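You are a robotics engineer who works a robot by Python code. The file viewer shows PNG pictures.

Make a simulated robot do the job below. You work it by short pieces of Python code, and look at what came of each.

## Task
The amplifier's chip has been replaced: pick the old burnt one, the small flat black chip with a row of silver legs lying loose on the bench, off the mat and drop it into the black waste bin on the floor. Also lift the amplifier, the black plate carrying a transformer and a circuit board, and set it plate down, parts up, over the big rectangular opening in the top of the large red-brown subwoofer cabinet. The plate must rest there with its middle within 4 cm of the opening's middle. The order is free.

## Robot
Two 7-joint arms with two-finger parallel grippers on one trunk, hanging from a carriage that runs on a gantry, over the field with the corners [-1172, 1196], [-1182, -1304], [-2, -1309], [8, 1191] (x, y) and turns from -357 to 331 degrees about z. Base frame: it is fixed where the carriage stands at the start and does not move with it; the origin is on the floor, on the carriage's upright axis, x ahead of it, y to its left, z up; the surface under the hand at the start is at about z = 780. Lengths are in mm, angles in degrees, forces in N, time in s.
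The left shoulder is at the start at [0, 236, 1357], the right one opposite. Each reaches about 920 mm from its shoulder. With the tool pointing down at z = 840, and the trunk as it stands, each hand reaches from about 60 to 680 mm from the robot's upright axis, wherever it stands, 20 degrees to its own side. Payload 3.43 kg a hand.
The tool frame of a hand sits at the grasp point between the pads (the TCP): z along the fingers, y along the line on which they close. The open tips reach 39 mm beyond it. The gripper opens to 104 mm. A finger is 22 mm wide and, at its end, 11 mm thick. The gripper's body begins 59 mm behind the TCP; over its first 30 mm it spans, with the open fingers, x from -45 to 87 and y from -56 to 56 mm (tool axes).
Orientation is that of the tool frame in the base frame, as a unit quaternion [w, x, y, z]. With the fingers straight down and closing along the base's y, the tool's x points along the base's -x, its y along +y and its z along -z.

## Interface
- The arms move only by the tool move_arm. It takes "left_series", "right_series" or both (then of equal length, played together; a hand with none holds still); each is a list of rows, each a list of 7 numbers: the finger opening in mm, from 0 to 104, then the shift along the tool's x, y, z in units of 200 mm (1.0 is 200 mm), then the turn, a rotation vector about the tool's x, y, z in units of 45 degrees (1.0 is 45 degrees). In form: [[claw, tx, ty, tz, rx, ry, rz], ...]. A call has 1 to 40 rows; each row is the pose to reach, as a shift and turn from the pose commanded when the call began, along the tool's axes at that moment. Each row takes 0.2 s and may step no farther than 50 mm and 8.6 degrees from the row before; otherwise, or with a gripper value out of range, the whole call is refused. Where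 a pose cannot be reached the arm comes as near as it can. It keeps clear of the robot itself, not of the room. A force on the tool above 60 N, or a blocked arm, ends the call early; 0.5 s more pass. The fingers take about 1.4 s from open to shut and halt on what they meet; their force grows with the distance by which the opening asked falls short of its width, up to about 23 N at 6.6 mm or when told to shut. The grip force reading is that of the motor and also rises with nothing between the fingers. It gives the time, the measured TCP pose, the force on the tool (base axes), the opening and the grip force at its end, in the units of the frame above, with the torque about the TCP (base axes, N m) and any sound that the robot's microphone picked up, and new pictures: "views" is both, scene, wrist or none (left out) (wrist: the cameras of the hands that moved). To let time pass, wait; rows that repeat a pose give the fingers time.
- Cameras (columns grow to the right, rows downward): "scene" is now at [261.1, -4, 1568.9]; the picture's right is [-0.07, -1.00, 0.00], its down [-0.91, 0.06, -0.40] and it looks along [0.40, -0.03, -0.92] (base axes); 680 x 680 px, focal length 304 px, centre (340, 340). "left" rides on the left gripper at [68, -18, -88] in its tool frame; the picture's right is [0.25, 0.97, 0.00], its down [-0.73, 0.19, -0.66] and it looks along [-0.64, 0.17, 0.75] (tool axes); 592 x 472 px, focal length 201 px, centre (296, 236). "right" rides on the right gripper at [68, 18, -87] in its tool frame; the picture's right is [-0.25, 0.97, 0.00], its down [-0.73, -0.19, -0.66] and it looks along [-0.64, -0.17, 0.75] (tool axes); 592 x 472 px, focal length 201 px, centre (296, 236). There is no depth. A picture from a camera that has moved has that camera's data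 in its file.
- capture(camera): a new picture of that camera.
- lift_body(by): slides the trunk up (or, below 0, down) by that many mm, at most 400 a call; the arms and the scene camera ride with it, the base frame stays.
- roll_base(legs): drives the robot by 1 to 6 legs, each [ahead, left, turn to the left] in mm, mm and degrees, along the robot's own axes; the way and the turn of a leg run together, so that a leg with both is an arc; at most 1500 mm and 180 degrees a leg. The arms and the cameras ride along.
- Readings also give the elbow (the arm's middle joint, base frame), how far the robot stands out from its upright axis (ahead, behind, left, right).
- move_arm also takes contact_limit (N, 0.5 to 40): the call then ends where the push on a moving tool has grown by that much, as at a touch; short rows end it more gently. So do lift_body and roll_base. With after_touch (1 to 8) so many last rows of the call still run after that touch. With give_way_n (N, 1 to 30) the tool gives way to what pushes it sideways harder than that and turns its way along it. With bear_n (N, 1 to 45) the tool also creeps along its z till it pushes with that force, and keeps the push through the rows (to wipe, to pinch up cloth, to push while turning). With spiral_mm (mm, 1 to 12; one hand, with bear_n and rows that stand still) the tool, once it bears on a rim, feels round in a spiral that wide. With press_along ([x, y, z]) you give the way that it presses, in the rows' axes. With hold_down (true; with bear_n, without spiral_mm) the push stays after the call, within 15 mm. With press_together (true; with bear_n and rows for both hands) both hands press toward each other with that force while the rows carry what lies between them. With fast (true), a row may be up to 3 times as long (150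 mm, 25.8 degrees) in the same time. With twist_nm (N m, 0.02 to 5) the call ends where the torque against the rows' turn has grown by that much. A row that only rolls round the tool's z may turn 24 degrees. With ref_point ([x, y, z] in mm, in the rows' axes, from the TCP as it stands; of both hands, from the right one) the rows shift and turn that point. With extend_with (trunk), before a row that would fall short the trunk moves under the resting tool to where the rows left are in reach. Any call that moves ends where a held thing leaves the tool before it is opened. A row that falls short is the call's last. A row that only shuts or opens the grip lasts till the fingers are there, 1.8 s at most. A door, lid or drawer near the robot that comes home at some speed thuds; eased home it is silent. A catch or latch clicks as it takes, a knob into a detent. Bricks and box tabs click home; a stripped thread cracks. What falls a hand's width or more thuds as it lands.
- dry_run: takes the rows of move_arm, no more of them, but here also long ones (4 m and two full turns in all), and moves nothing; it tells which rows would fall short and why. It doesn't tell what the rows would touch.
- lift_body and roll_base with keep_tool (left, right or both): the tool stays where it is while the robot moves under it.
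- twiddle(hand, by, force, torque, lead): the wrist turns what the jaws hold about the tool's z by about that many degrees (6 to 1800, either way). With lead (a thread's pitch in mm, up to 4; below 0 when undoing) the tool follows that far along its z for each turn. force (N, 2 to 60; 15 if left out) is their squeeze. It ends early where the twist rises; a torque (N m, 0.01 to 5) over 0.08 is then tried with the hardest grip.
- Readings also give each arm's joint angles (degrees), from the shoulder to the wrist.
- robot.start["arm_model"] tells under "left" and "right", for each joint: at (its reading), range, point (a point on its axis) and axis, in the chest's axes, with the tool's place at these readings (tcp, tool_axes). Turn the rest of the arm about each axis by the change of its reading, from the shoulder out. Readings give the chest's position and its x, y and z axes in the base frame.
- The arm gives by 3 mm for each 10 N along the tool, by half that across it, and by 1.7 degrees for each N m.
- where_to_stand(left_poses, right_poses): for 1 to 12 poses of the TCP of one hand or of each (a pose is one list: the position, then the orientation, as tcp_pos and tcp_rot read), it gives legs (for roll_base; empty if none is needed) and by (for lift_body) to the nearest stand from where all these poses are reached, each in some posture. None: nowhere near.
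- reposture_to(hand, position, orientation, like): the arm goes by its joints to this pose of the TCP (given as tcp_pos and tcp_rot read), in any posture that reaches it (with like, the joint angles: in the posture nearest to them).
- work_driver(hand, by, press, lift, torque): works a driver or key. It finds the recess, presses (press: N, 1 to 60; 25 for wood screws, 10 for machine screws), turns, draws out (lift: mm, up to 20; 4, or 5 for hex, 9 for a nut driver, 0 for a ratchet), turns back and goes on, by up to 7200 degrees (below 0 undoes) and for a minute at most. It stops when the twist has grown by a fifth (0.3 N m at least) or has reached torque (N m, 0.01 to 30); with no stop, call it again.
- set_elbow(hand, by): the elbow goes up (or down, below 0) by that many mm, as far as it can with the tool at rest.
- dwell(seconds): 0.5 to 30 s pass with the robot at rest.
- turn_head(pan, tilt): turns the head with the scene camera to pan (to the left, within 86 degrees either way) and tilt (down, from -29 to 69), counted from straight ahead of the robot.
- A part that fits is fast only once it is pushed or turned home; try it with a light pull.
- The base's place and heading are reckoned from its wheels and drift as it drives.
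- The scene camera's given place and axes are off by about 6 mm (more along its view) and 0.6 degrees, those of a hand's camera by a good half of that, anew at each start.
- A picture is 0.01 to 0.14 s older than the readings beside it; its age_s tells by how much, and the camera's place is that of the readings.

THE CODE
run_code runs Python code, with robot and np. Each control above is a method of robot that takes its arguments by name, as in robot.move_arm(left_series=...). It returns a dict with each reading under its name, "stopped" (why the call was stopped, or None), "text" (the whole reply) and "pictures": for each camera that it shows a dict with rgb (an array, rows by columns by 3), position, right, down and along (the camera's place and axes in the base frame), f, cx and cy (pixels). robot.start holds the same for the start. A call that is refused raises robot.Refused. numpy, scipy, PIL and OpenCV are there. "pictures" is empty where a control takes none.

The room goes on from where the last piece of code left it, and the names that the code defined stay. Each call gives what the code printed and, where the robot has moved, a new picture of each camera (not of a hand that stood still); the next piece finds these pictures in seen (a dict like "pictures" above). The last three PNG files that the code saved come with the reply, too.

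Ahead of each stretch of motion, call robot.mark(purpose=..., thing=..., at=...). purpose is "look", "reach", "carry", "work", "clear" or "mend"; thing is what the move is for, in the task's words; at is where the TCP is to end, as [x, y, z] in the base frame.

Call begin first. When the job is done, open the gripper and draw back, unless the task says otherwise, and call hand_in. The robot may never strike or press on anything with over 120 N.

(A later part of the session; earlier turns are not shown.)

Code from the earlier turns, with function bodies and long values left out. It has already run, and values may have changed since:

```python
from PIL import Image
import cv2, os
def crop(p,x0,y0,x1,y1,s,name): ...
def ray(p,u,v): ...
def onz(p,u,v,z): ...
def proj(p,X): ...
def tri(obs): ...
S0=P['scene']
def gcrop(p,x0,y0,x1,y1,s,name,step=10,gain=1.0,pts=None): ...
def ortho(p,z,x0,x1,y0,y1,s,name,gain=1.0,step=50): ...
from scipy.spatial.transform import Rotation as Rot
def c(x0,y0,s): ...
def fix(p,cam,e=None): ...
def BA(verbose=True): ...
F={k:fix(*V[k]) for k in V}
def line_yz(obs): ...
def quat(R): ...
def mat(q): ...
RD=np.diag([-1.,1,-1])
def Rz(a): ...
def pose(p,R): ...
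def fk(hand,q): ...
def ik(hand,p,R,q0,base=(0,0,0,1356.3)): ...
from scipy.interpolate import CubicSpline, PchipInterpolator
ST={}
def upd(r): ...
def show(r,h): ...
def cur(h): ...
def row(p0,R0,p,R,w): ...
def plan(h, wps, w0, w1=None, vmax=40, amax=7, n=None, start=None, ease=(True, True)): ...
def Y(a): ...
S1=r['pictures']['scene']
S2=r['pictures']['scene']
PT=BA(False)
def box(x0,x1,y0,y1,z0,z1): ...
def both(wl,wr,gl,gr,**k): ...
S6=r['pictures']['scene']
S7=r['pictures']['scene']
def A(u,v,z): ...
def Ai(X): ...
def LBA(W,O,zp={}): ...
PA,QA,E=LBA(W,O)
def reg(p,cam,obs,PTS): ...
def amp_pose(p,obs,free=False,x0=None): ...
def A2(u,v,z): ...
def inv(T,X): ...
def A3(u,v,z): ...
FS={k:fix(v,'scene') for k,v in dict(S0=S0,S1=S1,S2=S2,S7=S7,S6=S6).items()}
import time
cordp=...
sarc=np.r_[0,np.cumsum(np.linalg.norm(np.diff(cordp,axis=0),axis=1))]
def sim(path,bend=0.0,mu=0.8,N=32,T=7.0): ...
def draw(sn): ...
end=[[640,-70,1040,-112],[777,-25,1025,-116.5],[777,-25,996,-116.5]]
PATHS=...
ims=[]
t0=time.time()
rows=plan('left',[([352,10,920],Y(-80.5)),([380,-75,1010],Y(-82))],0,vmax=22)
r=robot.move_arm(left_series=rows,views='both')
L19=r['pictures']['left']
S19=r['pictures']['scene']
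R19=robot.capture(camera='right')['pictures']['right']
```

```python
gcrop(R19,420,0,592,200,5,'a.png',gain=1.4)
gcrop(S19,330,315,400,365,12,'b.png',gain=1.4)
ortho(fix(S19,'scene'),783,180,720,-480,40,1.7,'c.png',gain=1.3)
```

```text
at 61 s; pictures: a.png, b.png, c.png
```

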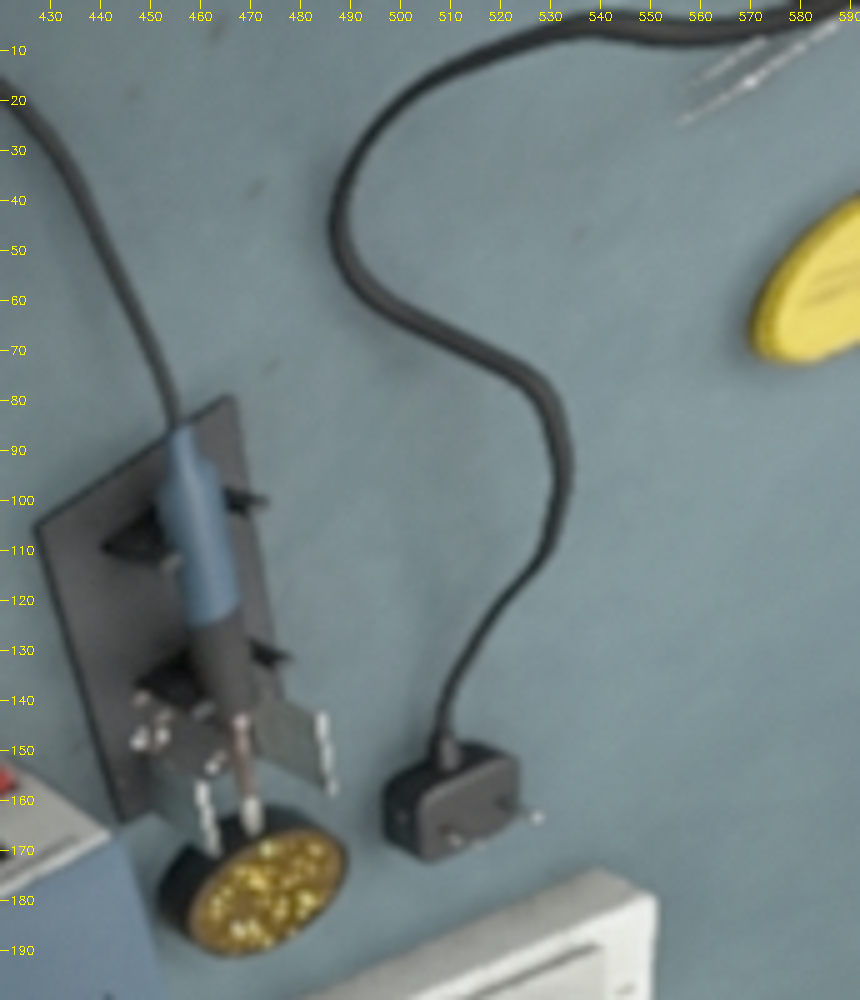

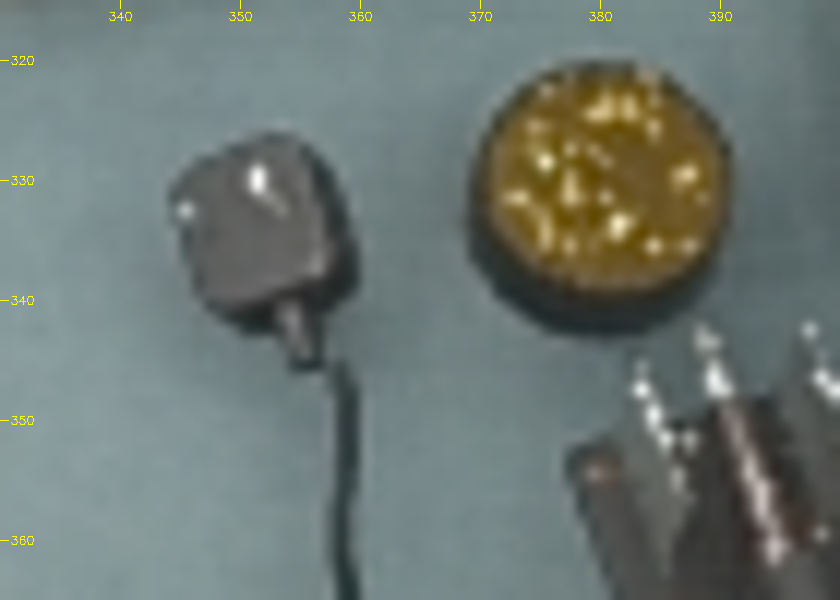

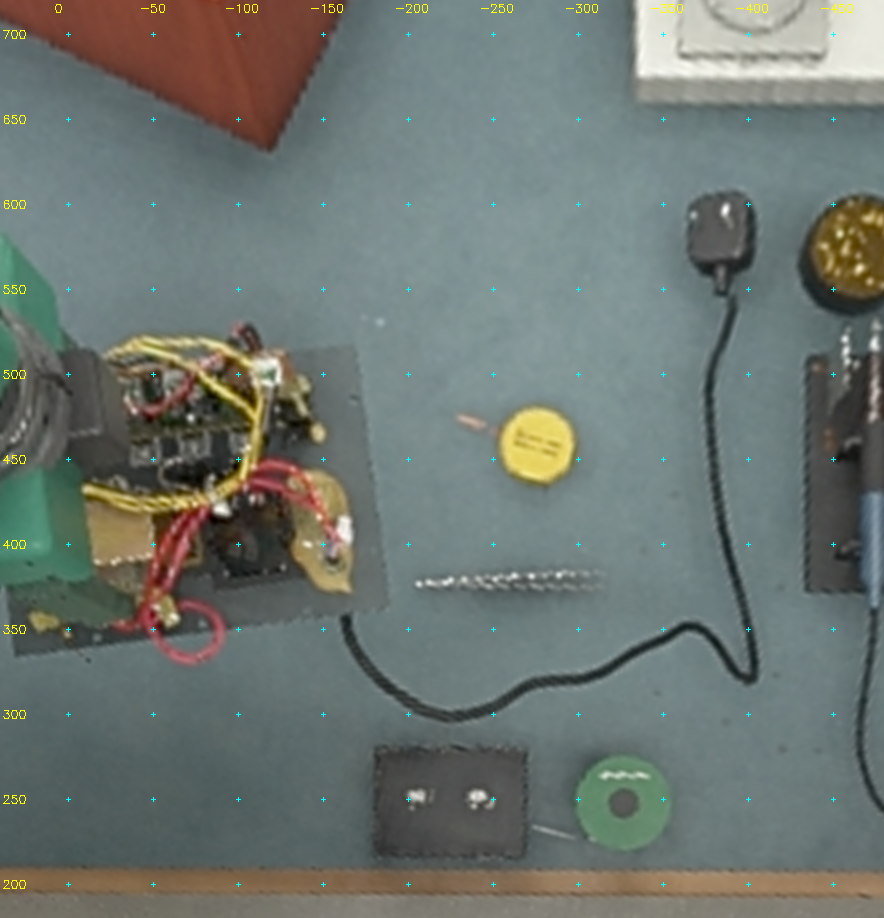

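```python
def poly(pts,n=300):
    pts=np.array(pts,float);s=np.r_[0,np.cumsum(np.linalg.norm(np.diff(pts,axis=0),axis=1))];return CubicSpline(s,pts)(np.linspace(0,s[-1],n))
r19=c(420,0,5);s19=c(190,310,4)
pr=poly([r19(*q) for q in[(443,738),(455,680),(495,610),(548,545),(565,470),(545,392),(470,350),(390,310),(345,260),(340,205),(370,135),(430,78),(510,43),(590,27),(700,36),(780,25),(855,5)]])
ps=poly([s19(*q) for q in[(674,148),(676,210),(695,275),(730,345),(765,395),(793,440),(792,459),(765,443),(730,423),(700,440),(650,492),(595,520),(555,560),(515,574),(465,560),(425,530),(410,503)]])
QS=fix(S19,'scene');QR=fix(R19,'right')
print('check',tri([(QS,*s19(545,302)),(QR,*r19(850,275))]),tri([(QS,*s19(635,399)),(QR,*r19(678,122))]))
def match(Qa,pa,Qb,pb):
    ra=[ray(Qa,*q) for q in pa];rb=[ray(Qb,*q) for q in pb];b=rb[0][0]-ra[0][0]
    Da=np.array([x[1] for x in ra]);Db=np.array([x[1] for x in rb]);Nn=np.cross(Da[:,None],Db[None]);Cst=np.abs(Nn@b)/np.linalg.norm(Nn,axis=2)
    n,m=Cst.shape;D=np.full((n+1,m+1),1e9);D[0,0]=0
    for i in range(n):
        for j in range(m): D[i+1,j+1]=Cst[i,j]+min(D[i,j],D[i,j+1]+.3,D[i+1,j]+.3)
    i=n;j=int(np.argmin(D[n,1:]))+1;out=[]
    while i>0 and j>0:
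        out.append((i-1,j-1));k=np.argmin([D[i-1,j-1],D[i-1,j]+.3,D[i,j-1]+.3]);i,j=[(i-1,j-1),(i-1,j),(i,j-1)][k]
    return np.array([np.r_[tri([(Qa,*pa[i]),(Qb,*pb[j])])[0],Cst[i,j]] for i,j in out[::-1][::15]])
print(match(QR,pr,QS,ps))
base=(-2.6,-167.3,-23.9,1360);q=np.array(ST['left_joint angles'])
for xy in [(400,-120),(450,-160),(500,-170),(550,-170),(590,-150)]:
    print(xy,[round(ik('left',[*xy,z],Y(-95),q,base)[1]) for z in (1060,1100,1130,1160,1200,1240)])
```

```text
check (array([ 456.9, -275.8,  787.7]), [array([-0. ,  0.2]), array([-0.2,  0.5])]) (array([ 382.1, -315.8,  781.5]), [array([ 0. , -0.1]), array([ 0. , -0.2])])
[[ 538.5 -389.6  795.8    5.2]
 [ 520.1 -382.4  791.9    0.7]
 [ 497.2 -376.8  799.1    0.5]
 [ 477.8 -372.8  811.9    0. ]
 [ 457.1 -370.9  820.8    0.6]
 [ 434.8 -371.3  822.9    0.4]
 [ 413.5 -374.5  820.2    0.1]
 [ 400.9 -379.2  807.4    0.5]
 [ 388.9 -385.1  793.4    0.1]
 [ 372.7 -392.1  783.6    0.5]
 [ 350.8 -400.6  785.7    0.1]
 [ 331.8 -402.6  794.3    0.2]
 [ 321.2 -399.   802.5    0.3]
 [ 316.2 -393.3  811.3    0.2]
 [ 314.4 -390.6  826.1    0.9]
 [ 315.5 -385.6  837.3    0.2]
 [ 320.3 -379.7  846.3    0.3]
 [ 328.  -373.1  854.     0.2]
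 [ 333.9 -367.   861.5    0.3]
 [ 335.9 -362.7  870.1    0. ]]
(400, -120) [0, 2, 21, 41, 66, 92]
(450, -160) [0, 0, 15, 34, 59, 84]
(500, -170) [0, 0, 0, 17, 41, 63]
(550, -170) [0, 0, 0, 0, 11, 28]
(590, -150) [0, 0, 0, 0, 0, 1]
at 61 s; pictures: none, as the robot has not moved
```

```python
wc=np.array([598.9,314.7,1117.5+214.5])
for Q,uvs in [(F['HL'],[(606,154),(630,163),(646,193),(580,158),(555,178)]),(FS['S1'],[(110,89),(140,93),(170,110),(90,100)]),(F['S0'],[(20,121),(50,121),(80,138)])]:
    for uv in uvs:
        o,d=ray(Q,*uv);X=o+d*((wc-o)@d);print(uv,X-wc,round(np.linalg.norm(X-wc)))
for h,cz in[(-23.9,1360),(-32,1360),(-36,1360),(-23.9,1300)]:
    base=(-2.6,-167.3,h,cz)
    print(h,cz,[(round(ik('left',p_,Y(a),q,base)[1]),round(ik('left',p_,Y(a),q,base)[0][3])) for p_,a in [([470,-120,1100],-92),([560,-110,1120],-100),([620,-90,1060],-108),([777,-25,1050],-116.5),([777,-25,992],-116.5),([790,-25,992],-116.5)]])
```

```text
(606, 154) [ 3.4 23.8 38.6] 45
(630, 163) [17.9  1.8 38.2] 42
(646, 193) [ 27.5 -31.2  21.4] 47
(580, 158) [-12.9  38.1  28.8] 49
(555, 178) [-29.1  40.4   5.1] 50
(110, 89) [13.1  8.9 37.8] 41
(140, 93) [ 27.1 -14.3  28.3] 42
(170, 110) [ 32.5 -38.1   9.1] 51
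(90, 100) [-4.6 25.9 35. ] 44
(20, 121) [19.2 -0.6 33.5] 39
(50, 121) [ 31.  -21.   25.6] 45
(80, 138) [ 31.7 -37.5   6. ] 50
-23.9 1360 [(0, 61), (0, 44), (0, 58), (0, 29), (0, 22), (9, 19)]
-32 1360 [(0, 69), (0, 47), (0, 60), (0, 40), (0, 37), (0, 33)]
-36 1360 [(2, 74), (0, 49), (0, 61), (0, 43), (0, 42), (0, 38)]
-23.9 1300 [(34, 63), (11, 28), (0, 45), (0, 31), (0, 29), (1, 19)]
at 61 s; pictures: none, as the robot has not moved
```

```python
s7c=c(120,230,6)
Q=fix(S7,'scene')
CAB={'cNRt':s7c(728,530),'cNLt':s7c(98,425),'cFRt':s7c(855,172),'cFLt':s7c(278,85),'oNL':s7c(303,384),'oFL':s7c(403,173),'oFR':s7c(762,226),'oNR':s7c(677,447)}
for n,uv in CAB.items(): print(n,onz(Q,*uv,928),PT[n])
gcrop(L19,400,90,592,330,4,'a.png',gain=1.3,pts=[PT[n] for n in('cNRt','cNRb','cFRt','oNR','oFR')])
rows=plan('left',[([455,-110,1085],Y(-90)),([555,-110,1110],Y(-99)),([630,-85,1062],Y(-108)),([777,-25,1052],Y(-116.5)),([777,-25,992],Y(-116.5))],0,vmax=26)
print(len(rows),robot.dry_run(left_series=rows)['text'])
```

```text
cNRt [ 632.1 -119.4  928. ] [ 631.3 -118.9  927.8]
cNLt [750.4 121.9 928. ] [750.  122.1 930. ]
cFRt [ 792.6 -197.6  928. ] [ 793.6 -198.4  925.4]
cFLt [911.2  42.9 928. ] [919.7  43.3 919.5]
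oNL [747.6  40.  928. ] [748.8  40.1 926.7]
oFL [846.1  -7.6 928. ] [847.5  -8.2 925.7]
oFR [ 775.1 -154.3  928. ] [ 779.3 -152.6  922.4]
oNR [ 675.6 -104.8  928. ] [ 677.4 -104.5  927.2]
25 every row is in reach
at 61 s; pictures: scene, a.png
```

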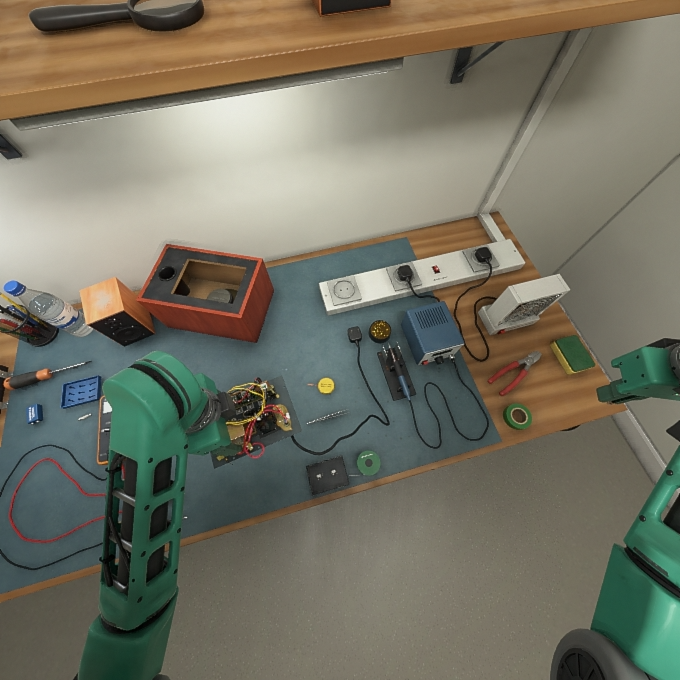

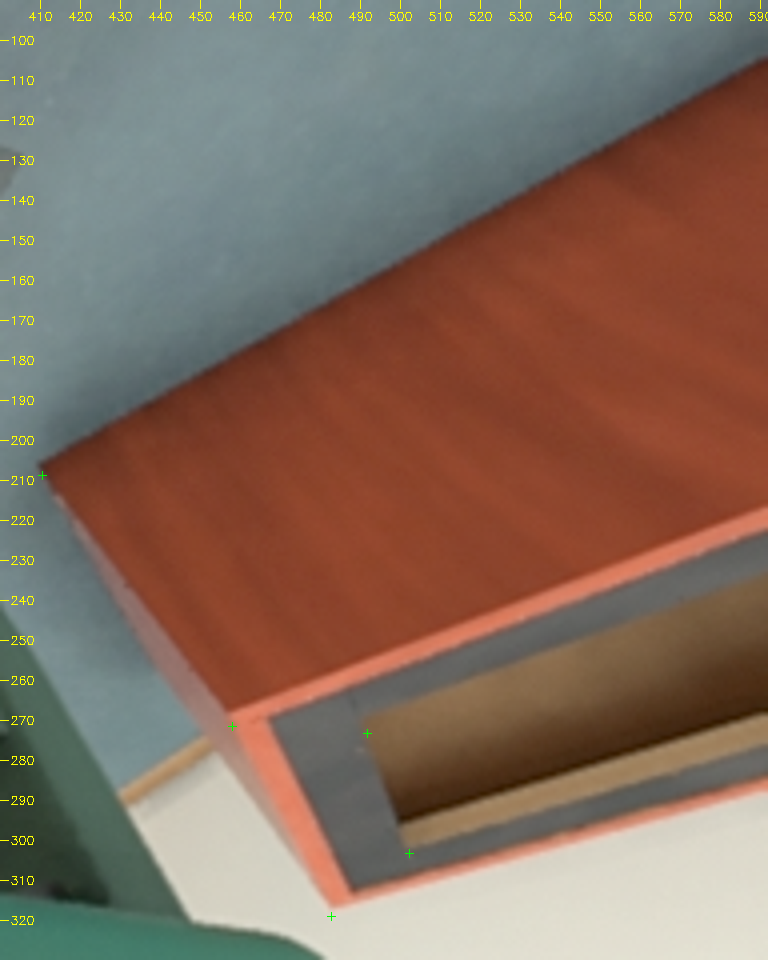

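```python
rows=plan('left',[([445,-115,1082],Y(-89)),([560,-120,1125],Y(-98))],0,vmax=25)
print(len(rows),robot.dry_run(left_series=rows)['text'])
r=robot.move_arm(left_series=rows,views='both');show(r,'left')
L20=r['pictures']['left'];S20=r['pictures']['scene'];R20=robot.capture(camera='right')['pictures']['right']
gcrop(S20,200,250,430,480,4,'a.png',gain=1.3)
gcrop(R20,420,0,592,200,4,'b.png',gain=1.4)
```

```text
12 every row is in reach
t 63.8 stop None pos [561.1, -120.9, 1125.8] ypr [-98.   -0.    0.2] F [-0.1, -0.1, -8.0] T [0.22, -0.04, -0.01] w 88.7 gf 23.0 q [3.7, -6.8, 84.2, 39.5, 109.3, 159.8, 31.5] chest [-3.5, -166.1, 1362.7]
  > left joints allow a turn about the tool's z of: [210.0, -140.0]
at 64 s; pictures: scene, left, a.png, b.png
```

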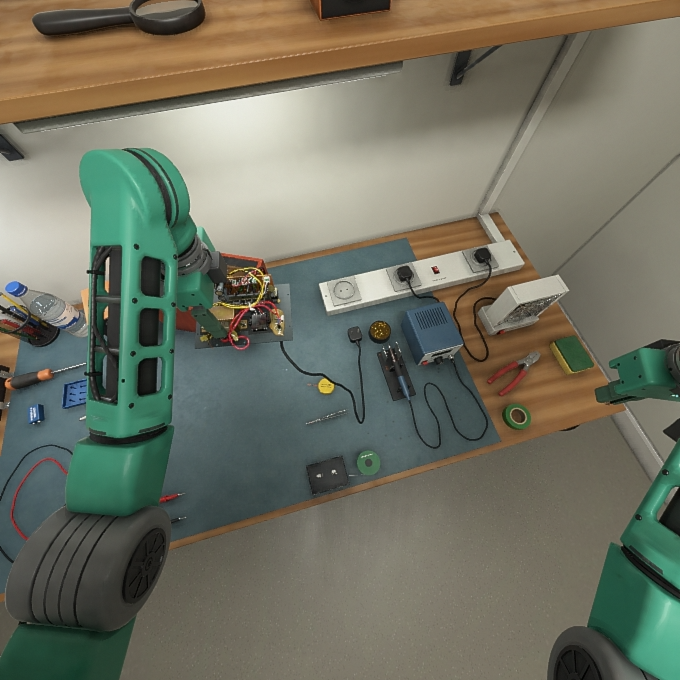

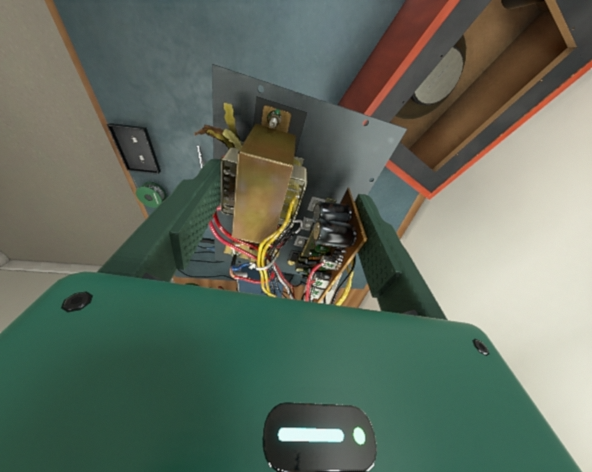

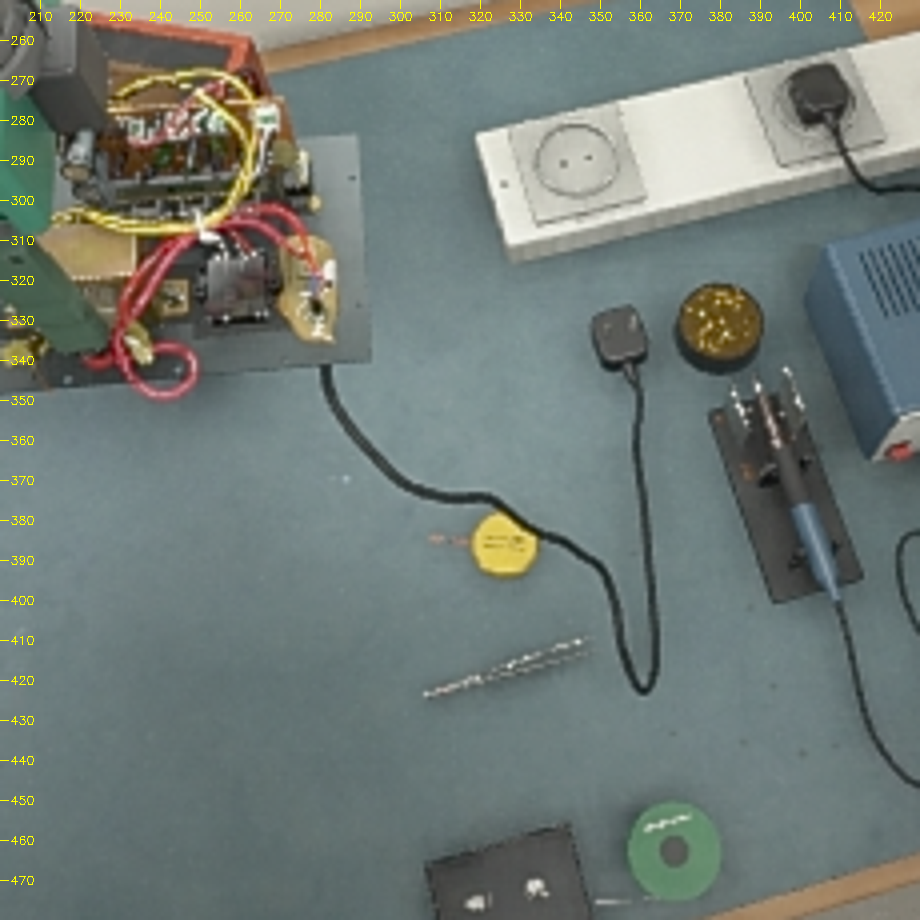

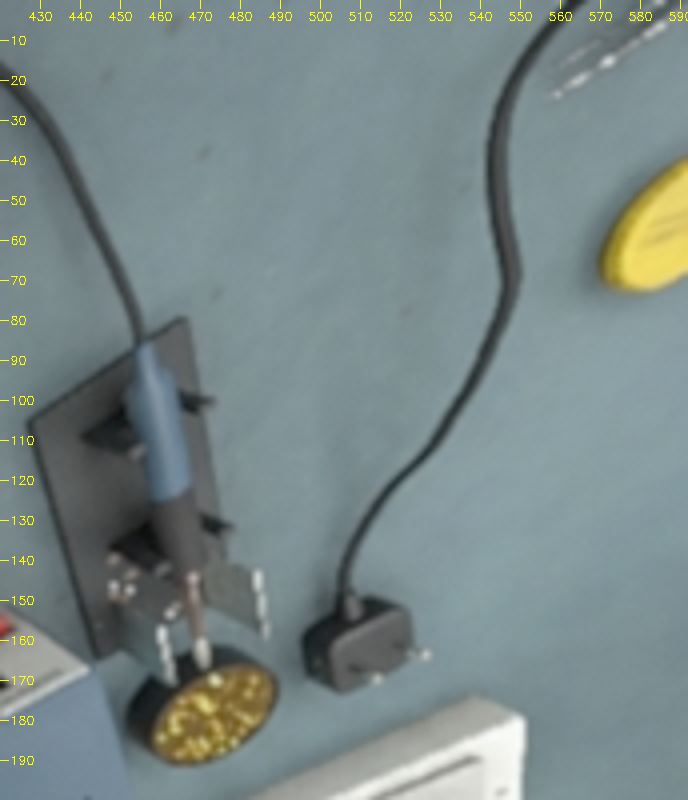

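```python
gcrop(L20,340,0,592,210,4,'a.png',gain=1.3)
gcrop(L20,150,50,430,300,4,'b.png',gain=1.4)
```

```text
at 64 s; pictures: a.png, b.png
```

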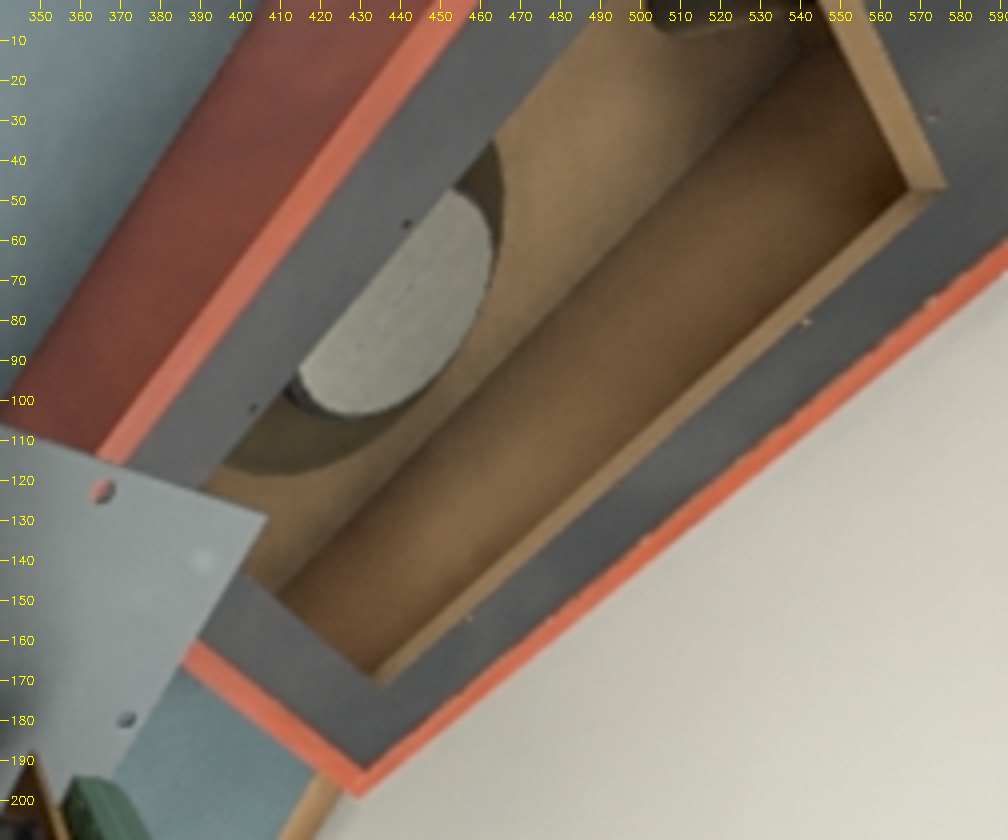

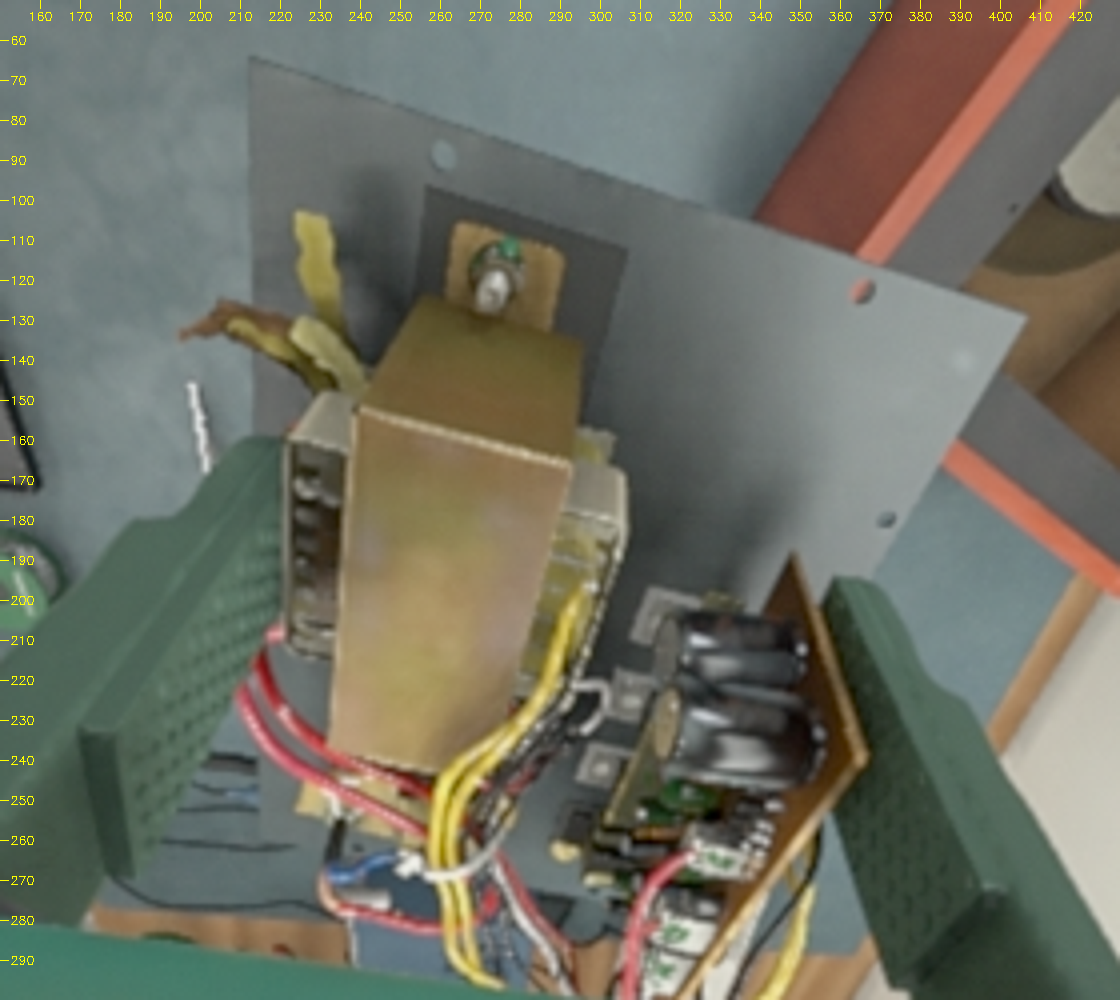

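```python
la=c(340,0,4);lb=c(150,50,4)
Q=fix(L20,'left')
for n,uv in dict(oFL=la(947,187),oFR=la(381,686),cFRt=la(359,798)).items(): print(n,onz(Q,*uv,928))
ob20={'h6':lb(444,155),'h1':lb(863,291),'tNL':lb(360,405),'tFL':lb(571,462),'tNR':lb(329,750),'pcbL':lb(866,757),'h2':lb(259,829)}
del ob20['h2']
p,R=cur('left')
x,res,T20=amp_pose(L20,ob20,True,np.array([220,-140,276,-18,0,0.]));print(x,res)
cen=T20(A(-35,20.7,786));uu=T20(A(-34,20.7,786))-cen;vv=T20(A(-35,21.7,786))-cen
Ra=np.stack([vv,uu,np.cross(vv,uu)],1)   # amp axes v,u,up
cen_t=R.T@(cen-p);Ra_t=R.T@Ra;print('centre in tool',cen_t,'amp ypr',Rot.from_matrix(Ra).as_euler('ZYX',degrees=True))
print('plate corners px',proj(Q,T20(A(53,-41.5,786))),lb(248,56),proj(Q,T20(A(53,83,786))),lb(1027,317))
print('plate corners uv',[Ai(PA[k]) for k in('pNL','pNR')])
OC=np.array([761.3,-56.6,928+5.]);Rt=Rz(-26.3)@Ra_t.T;Pt=OC-Rt@cen_t
print(Pt,Rot.from_matrix(Rt@RD.T).as_euler('zyx',degrees=True))
```

```text
oFL [845.9  -5.7 928. ]
oFR [ 774.8 -149.2  928. ]
cFRt [ 792.6 -194.8  928. ]
[ 218.3 -134.2  278.4  -19.6    2.7   -0.8] [ 0.2 -0.1  0.3  0.2 -0.6  0.   0.4  0.   0.   0.7 -0.5 -1.3]
centre in tool [-32.9   1.   62.5] amp ypr [-8.  -0.9  2.6]
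plate corners px [210.1  64. ] (212.0, 64.0) [406.4 126.7] (406.75, 129.25)
plate corners uv [array([ 52.9, -40.9, 784.7]), array([-123. ,  -41.9,  786.7])]
[777.1 -24.8 994.1] [-116.3    1.9   -1.8]
at 64 s; pictures: none, as the robot has not moved
```

```python
rows=plan('left',[([585,-110,1082],Y(-101)),([635,-88,1058],Y(-106)),([750,-38,1052],Rz(2)@Rt),([777,-25,1030],Rt)],0,vmax=24)
p0,R0_=cur('left');print([np.round(p0+R0_@np.array(q[1:4])*200)[[0,2]] for q in rows])
print(len(rows),robot.dry_run(left_series=rows)['text'])
r=robot.move_arm(left_series=rows,views='both');show(r,'left')
L21=r['pictures']['left'];S21=r['pictures']['scene'];R21=robot.capture(camera='right')['pictures']['right']
gcrop(S21,150,200,430,450,4,'a.png',gain=1.3)
gcrop(L21,130,0,480,300,3,'b.png',gain=1.4)
```

```text
[array([ 564., 1118.]), array([ 572., 1099.]), array([ 584., 1083.]), array([ 601., 1071.]), array([ 621., 1061.]), array([ 641., 1057.]), array([ 662., 1056.]), array([ 683., 1055.]), array([ 705., 1055.]), array([ 726., 1054.]), array([ 745., 1053.]), array([ 763., 1045.]), array([ 773., 1034.]), array([ 777., 1030.])]
14 every row is in reach
t 68.1 stop None pos [776.4, -26.3, 1031.4] ypr [-116.5    2.    -1.8] F [0.0, -1.2, -8.1] T [0.2, -0.14, -0.04] w 88.7 gf 22.5 q [18.1, 75.2, -3.1, 15.2, 147.3, 108.2, 34.6] chest [-3.7, -166.5, 1355.5]
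  > left joints allow a turn about the tool's z of: [200.0, -130.0]
at 68 s; pictures: scene, left, a.png, b.png
```

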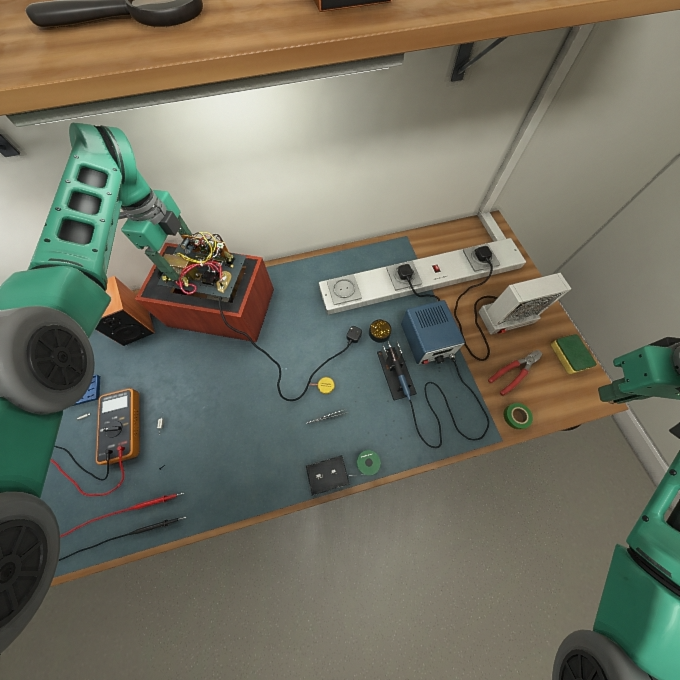

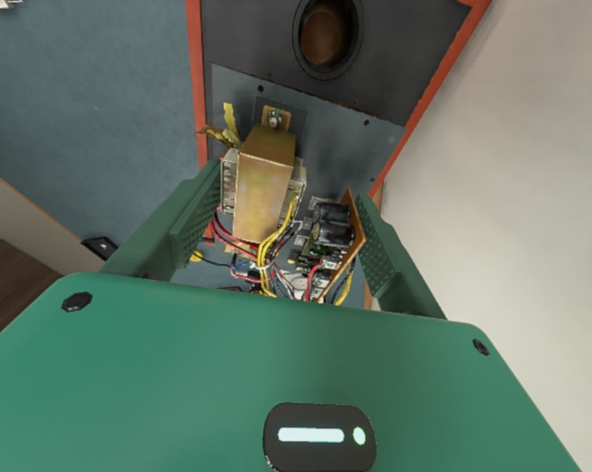

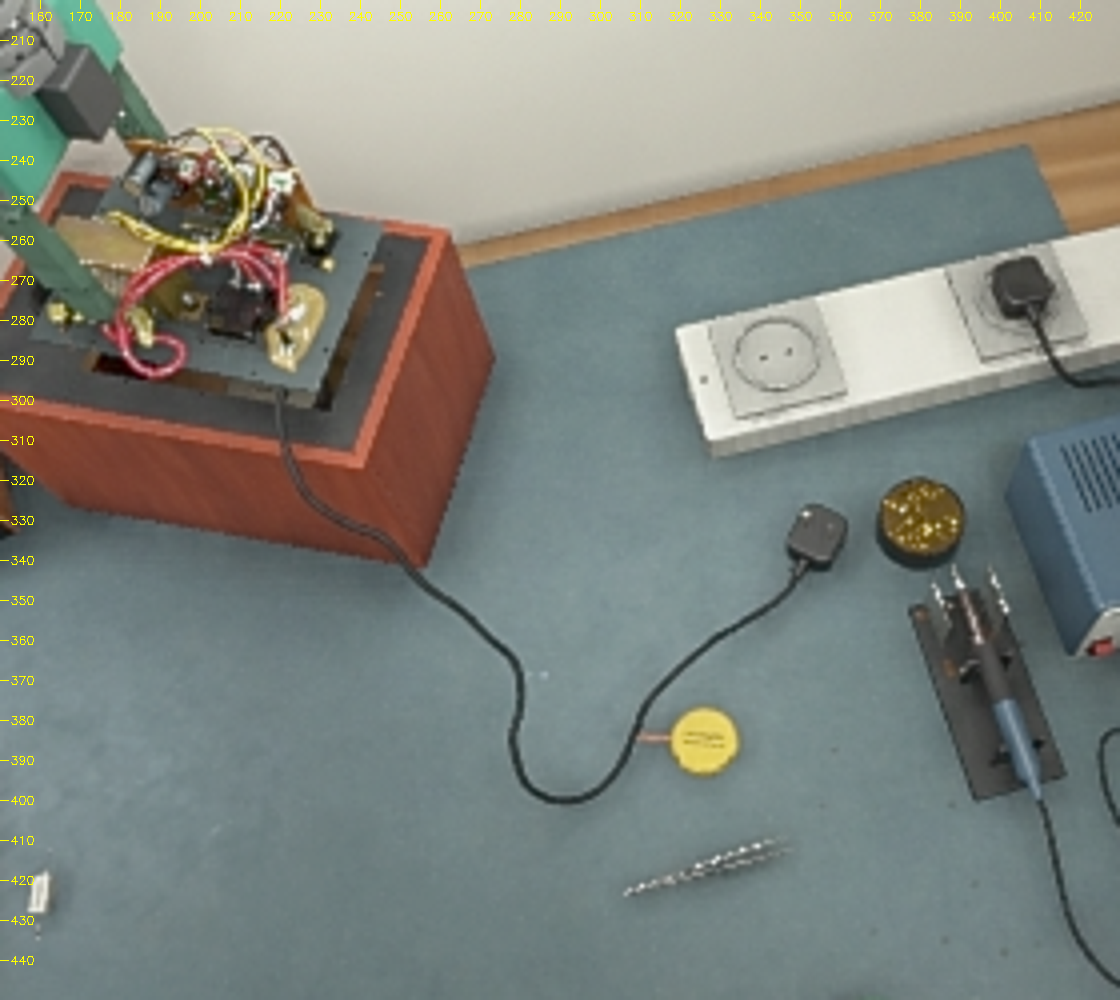

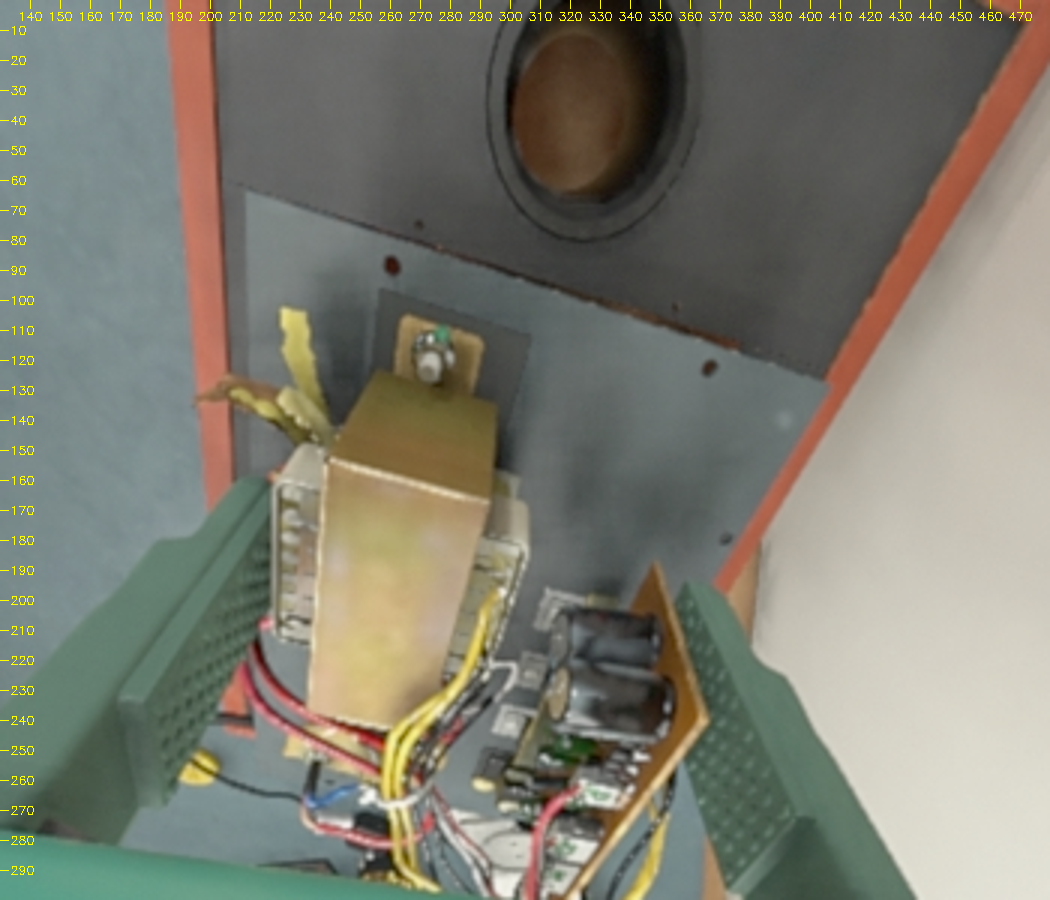

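```python
lc=c(130,0,3);Q=fix(L21,'left');p,R=cur('left')
ob21={'h6':lc(392,265),'h1':lc(710,368),'tNL':lc(331,458),'tFL':lc(490,502),'tNR':lc(307,716),'pcbL':lc(708,719)}
x,res,T21=amp_pose(L21,ob21,True,np.array([440,-70,185,-38,0,0.]));print(x,res)
U2=np.array([np.sin(np.radians(26.3)),np.cos(np.radians(26.3)),0]);V2=np.array([U2[1],-U2[0],0])
def Oi(X): return np.array([(X-OC)@U2,(X-OC)@V2,X[2]])
for z in(926,928):
    a=onz(Q,*lc(419,225),z);b=onz(Q,*lc(676,308),z);print('cab holes',Oi(a),Oi(b),np.linalg.norm(a-b))
    print(' open edge',Oi(onz(Q,*lc(600,299),z)),Oi(onz(Q,*lc(742,344),z)),'rim',[Oi(onz(Q,*lc(*uv),z)) for uv in((165,5),(205,500),(1045,50),(735,590))])
print('plate holes',Oi(T21(PA['h6'])),Oi(T21(PA['h1'])),'centre',Oi(T21(A(-35,20.7,786))))
cen=T21(A(-35,20.7,786));uu=T21(A(-34,20.7,786))-cen;vv=T21(A(-35,21.7,786))-cen
Ra=np.stack([vv,uu,np.cross(vv,uu)],1);print(Rot.from_matrix(Ra).as_euler('ZYX',degrees=True))
QS=fix(S21,'scene')
gcrop(QS,140,230,280,330,7,'a.png',gain=1.4,pts=[T21(A(u,v,786)) for u in(53,-123) for v in(-41.5,83)]+[np.r_[(OC+U2*u+V2*v)[:2],928] for u in(80.7,-80.7) for v in(55,-55)])
```

```text
[434.4 -33.7 183.8 -38.    0.7   0.4] [ 0.3 -0.2 -0.   0.3 -0.8  0.3  0.2 -0.1  0.   0.1 -0.  -0.3]
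cab holes [ 86.1 -34.3 926. ] [ 86.3  34.5 926. ] 68.79737059948997
 open edge [ 83.1  14.4 926. ] [ 83.2  55.6 926. ] rim [array([108.2, -91.5, 926. ]), array([ -2.4, -91.3, 926. ]), array([148. ,  88.6, 926. ]), array([ 12.8,  93.3, 926. ])]
cab holes [ 86.3 -34.1 928. ] [ 86.5  34.  928. ] 68.07302337849319
 open edge [ 83.3  14.1 928. ] [ 83.5  54.8 928. ] rim [array([108.2, -90.6, 928. ]), array([ -1.3, -90.5, 928. ]), array([147.6,  87.5, 928. ]), array([ 13.8,  92.2, 928. ])]
plate holes [ 83.7 -33.6 970.7] [ 82.9  34.8 970.9] centre [ -0.5  -0.9 969.3]
[-26.4   0.5   0.7]
at 68 s; pictures: a.png
```

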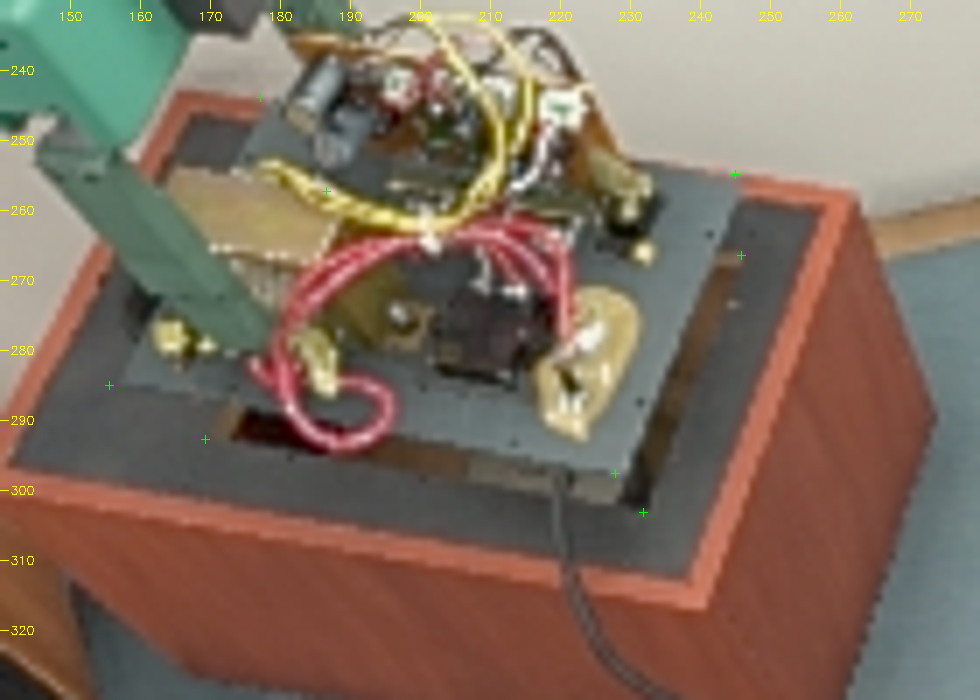

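```python
p0,R0_=cur('left');sh=U2*2.7-V2*0.4
Rl=Rot.from_rotvec(-np.radians(0.6)*V2).as_matrix()@R0_
ds=[4,9,14,19,24,28,31,33.5,36,38,40,42,44,46]
rows=[row(p0,R0_,p0+sh*min(1,d/14)-[0,0,d],Rl if d>5 else R0_,0) for d in ds]
t=robot.dry_run(left_series=rows)['text'];print(t)
if t.startswith('every'):
    r=robot.move_arm(left_series=rows,contact_limit=6,views='both');show(r,'left')
    L22=r['pictures']['left'];S22=r['pictures']['scene']
    gcrop(S22,140,230,280,330,7,'a.png',gain=1.4)
    gcrop(L22,130,0,480,300,3,'b.png',gain=1.4)
```

```text
left hand would fall short: row 3, 4, 5, 6, 7, 8, 9, 10, 11, 12, 13, 14 (row 3: the arm is stretched; short by 6.0 mm and 0.0 degrees; the last pose is in reach with the trunk moved by -50.0 mm; with extend_with the robot looks for a place from which the rows are in reach)
at 68 s; pictures: scene
```

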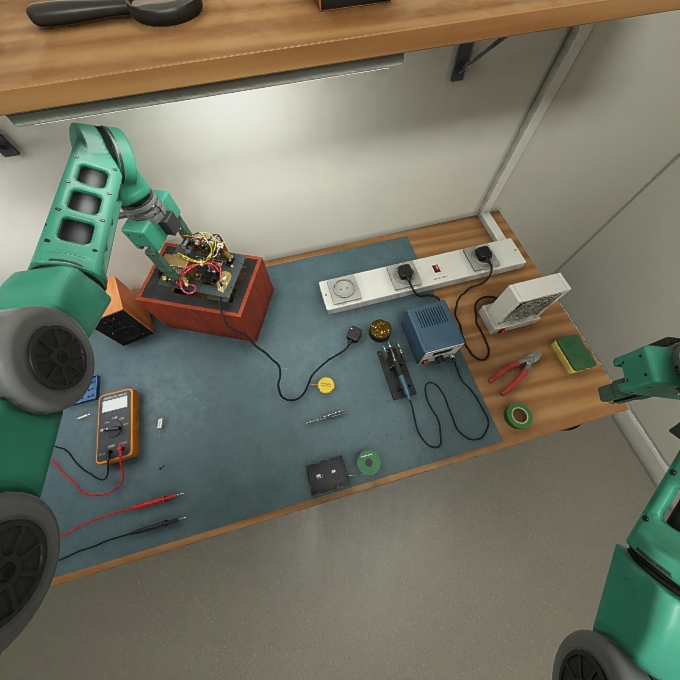

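```python
rows=[row(p0,R0_,p0+sh*t,R0_,0) for t in (0.5,1)]
t=robot.dry_run(left_series=rows)['text'];print(t)
if t.startswith('every'):
    r=robot.move_arm(left_series=rows,views='none');show(r,'left')
    r=robot.lift_body(by=-46,contact_limit=6);show(r,'left')
    L22=robot.capture(camera='left')['pictures']['left'];S22=robot.capture(camera='scene')['pictures']['scene']
    gcrop(S22,130,220,270,320,7,'a.png',gain=1.4)
    gcrop(L22,130,0,480,300,3,'b.png',gain=1.4)
```

```text
every row is in reach
t 68.8 stop None pos [779.1, -23.0, 1030.4] ypr [-116.5    1.9   -1.7] F [-0.3, 0.0, -7.3] T [0.22, -0.13, -0.04] w 88.7 gf 22.4 q [18.3, 78.6, -8.2, 16.2, 147.8, 107.1, 34.9] chest [-3.8, -166.4, 1355.9]
  > left joints allow a turn about the tool's z of: [200.0, -130.0]
t 72.1 stop the force on the tool changed by as much as was asked; the commanded pose is now the measured one pos [777.7, -21.5, 993.0] ypr [-116.5    2.4   -2. ] F [-0.1, 0.2, -4.8] T [0.13, -0.03, -0.04] w 88.3 gf 22.1 q [18.5, 80.9, -12.5, 17.9, 148.0, 107.4, 34.4] chest [-3.4, -165.9, 1318.7]
  > stopped: the force on the tool changed by as much as was asked; the commanded pose is now the measured one
at 72 s; pictures: scene, right, left, a.png, b.png
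```

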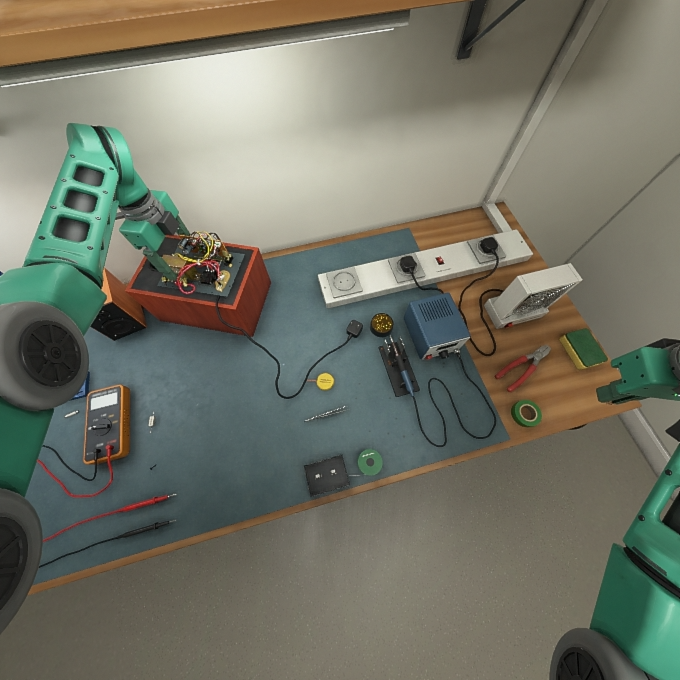

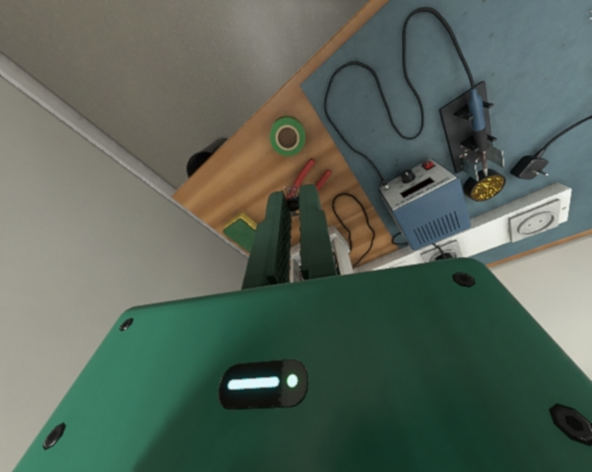

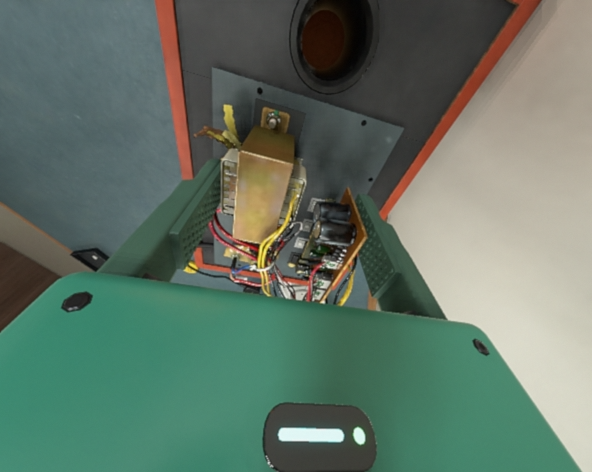

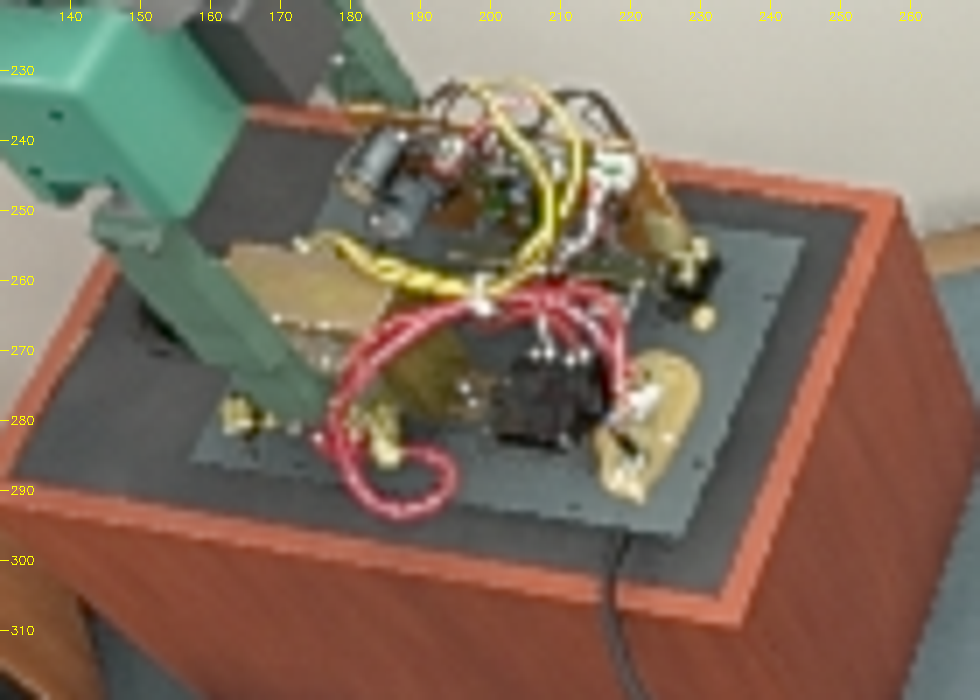

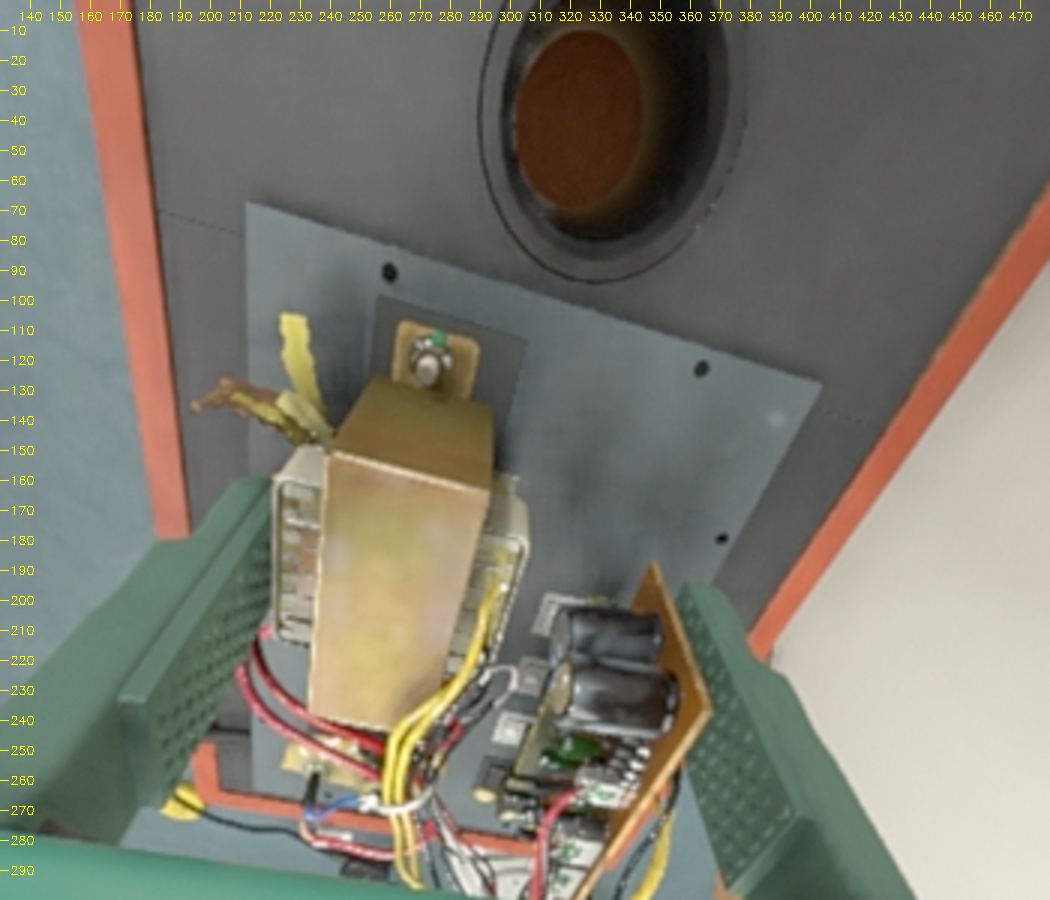

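```python
r=robot.lift_body(by=-4,contact_limit=5);show(r,'left')
L23=robot.capture(camera='left')['pictures']['left']
gcrop(L23,130,0,480,300,3,'b.png',gain=1.4)
```

```text
t 73.1 stop the force on the tool changed by as much as was asked; the commanded pose is now the measured one pos [777.2, -21.3, 993.1] ypr [-116.5    2.5   -1.9] F [-0.6, 0.2, -6.5] T [0.1, -0.03, -0.05] w 88.3 gf 22.1 q [18.5, 80.9, -12.3, 17.7, 148.0, 107.5, 34.4] chest [-3.5, -165.9, 1318.7]
  > stopped: the force on the tool changed by as much as was asked; the commanded pose is now the measured one
at 73 s; pictures: scene, b.png
```

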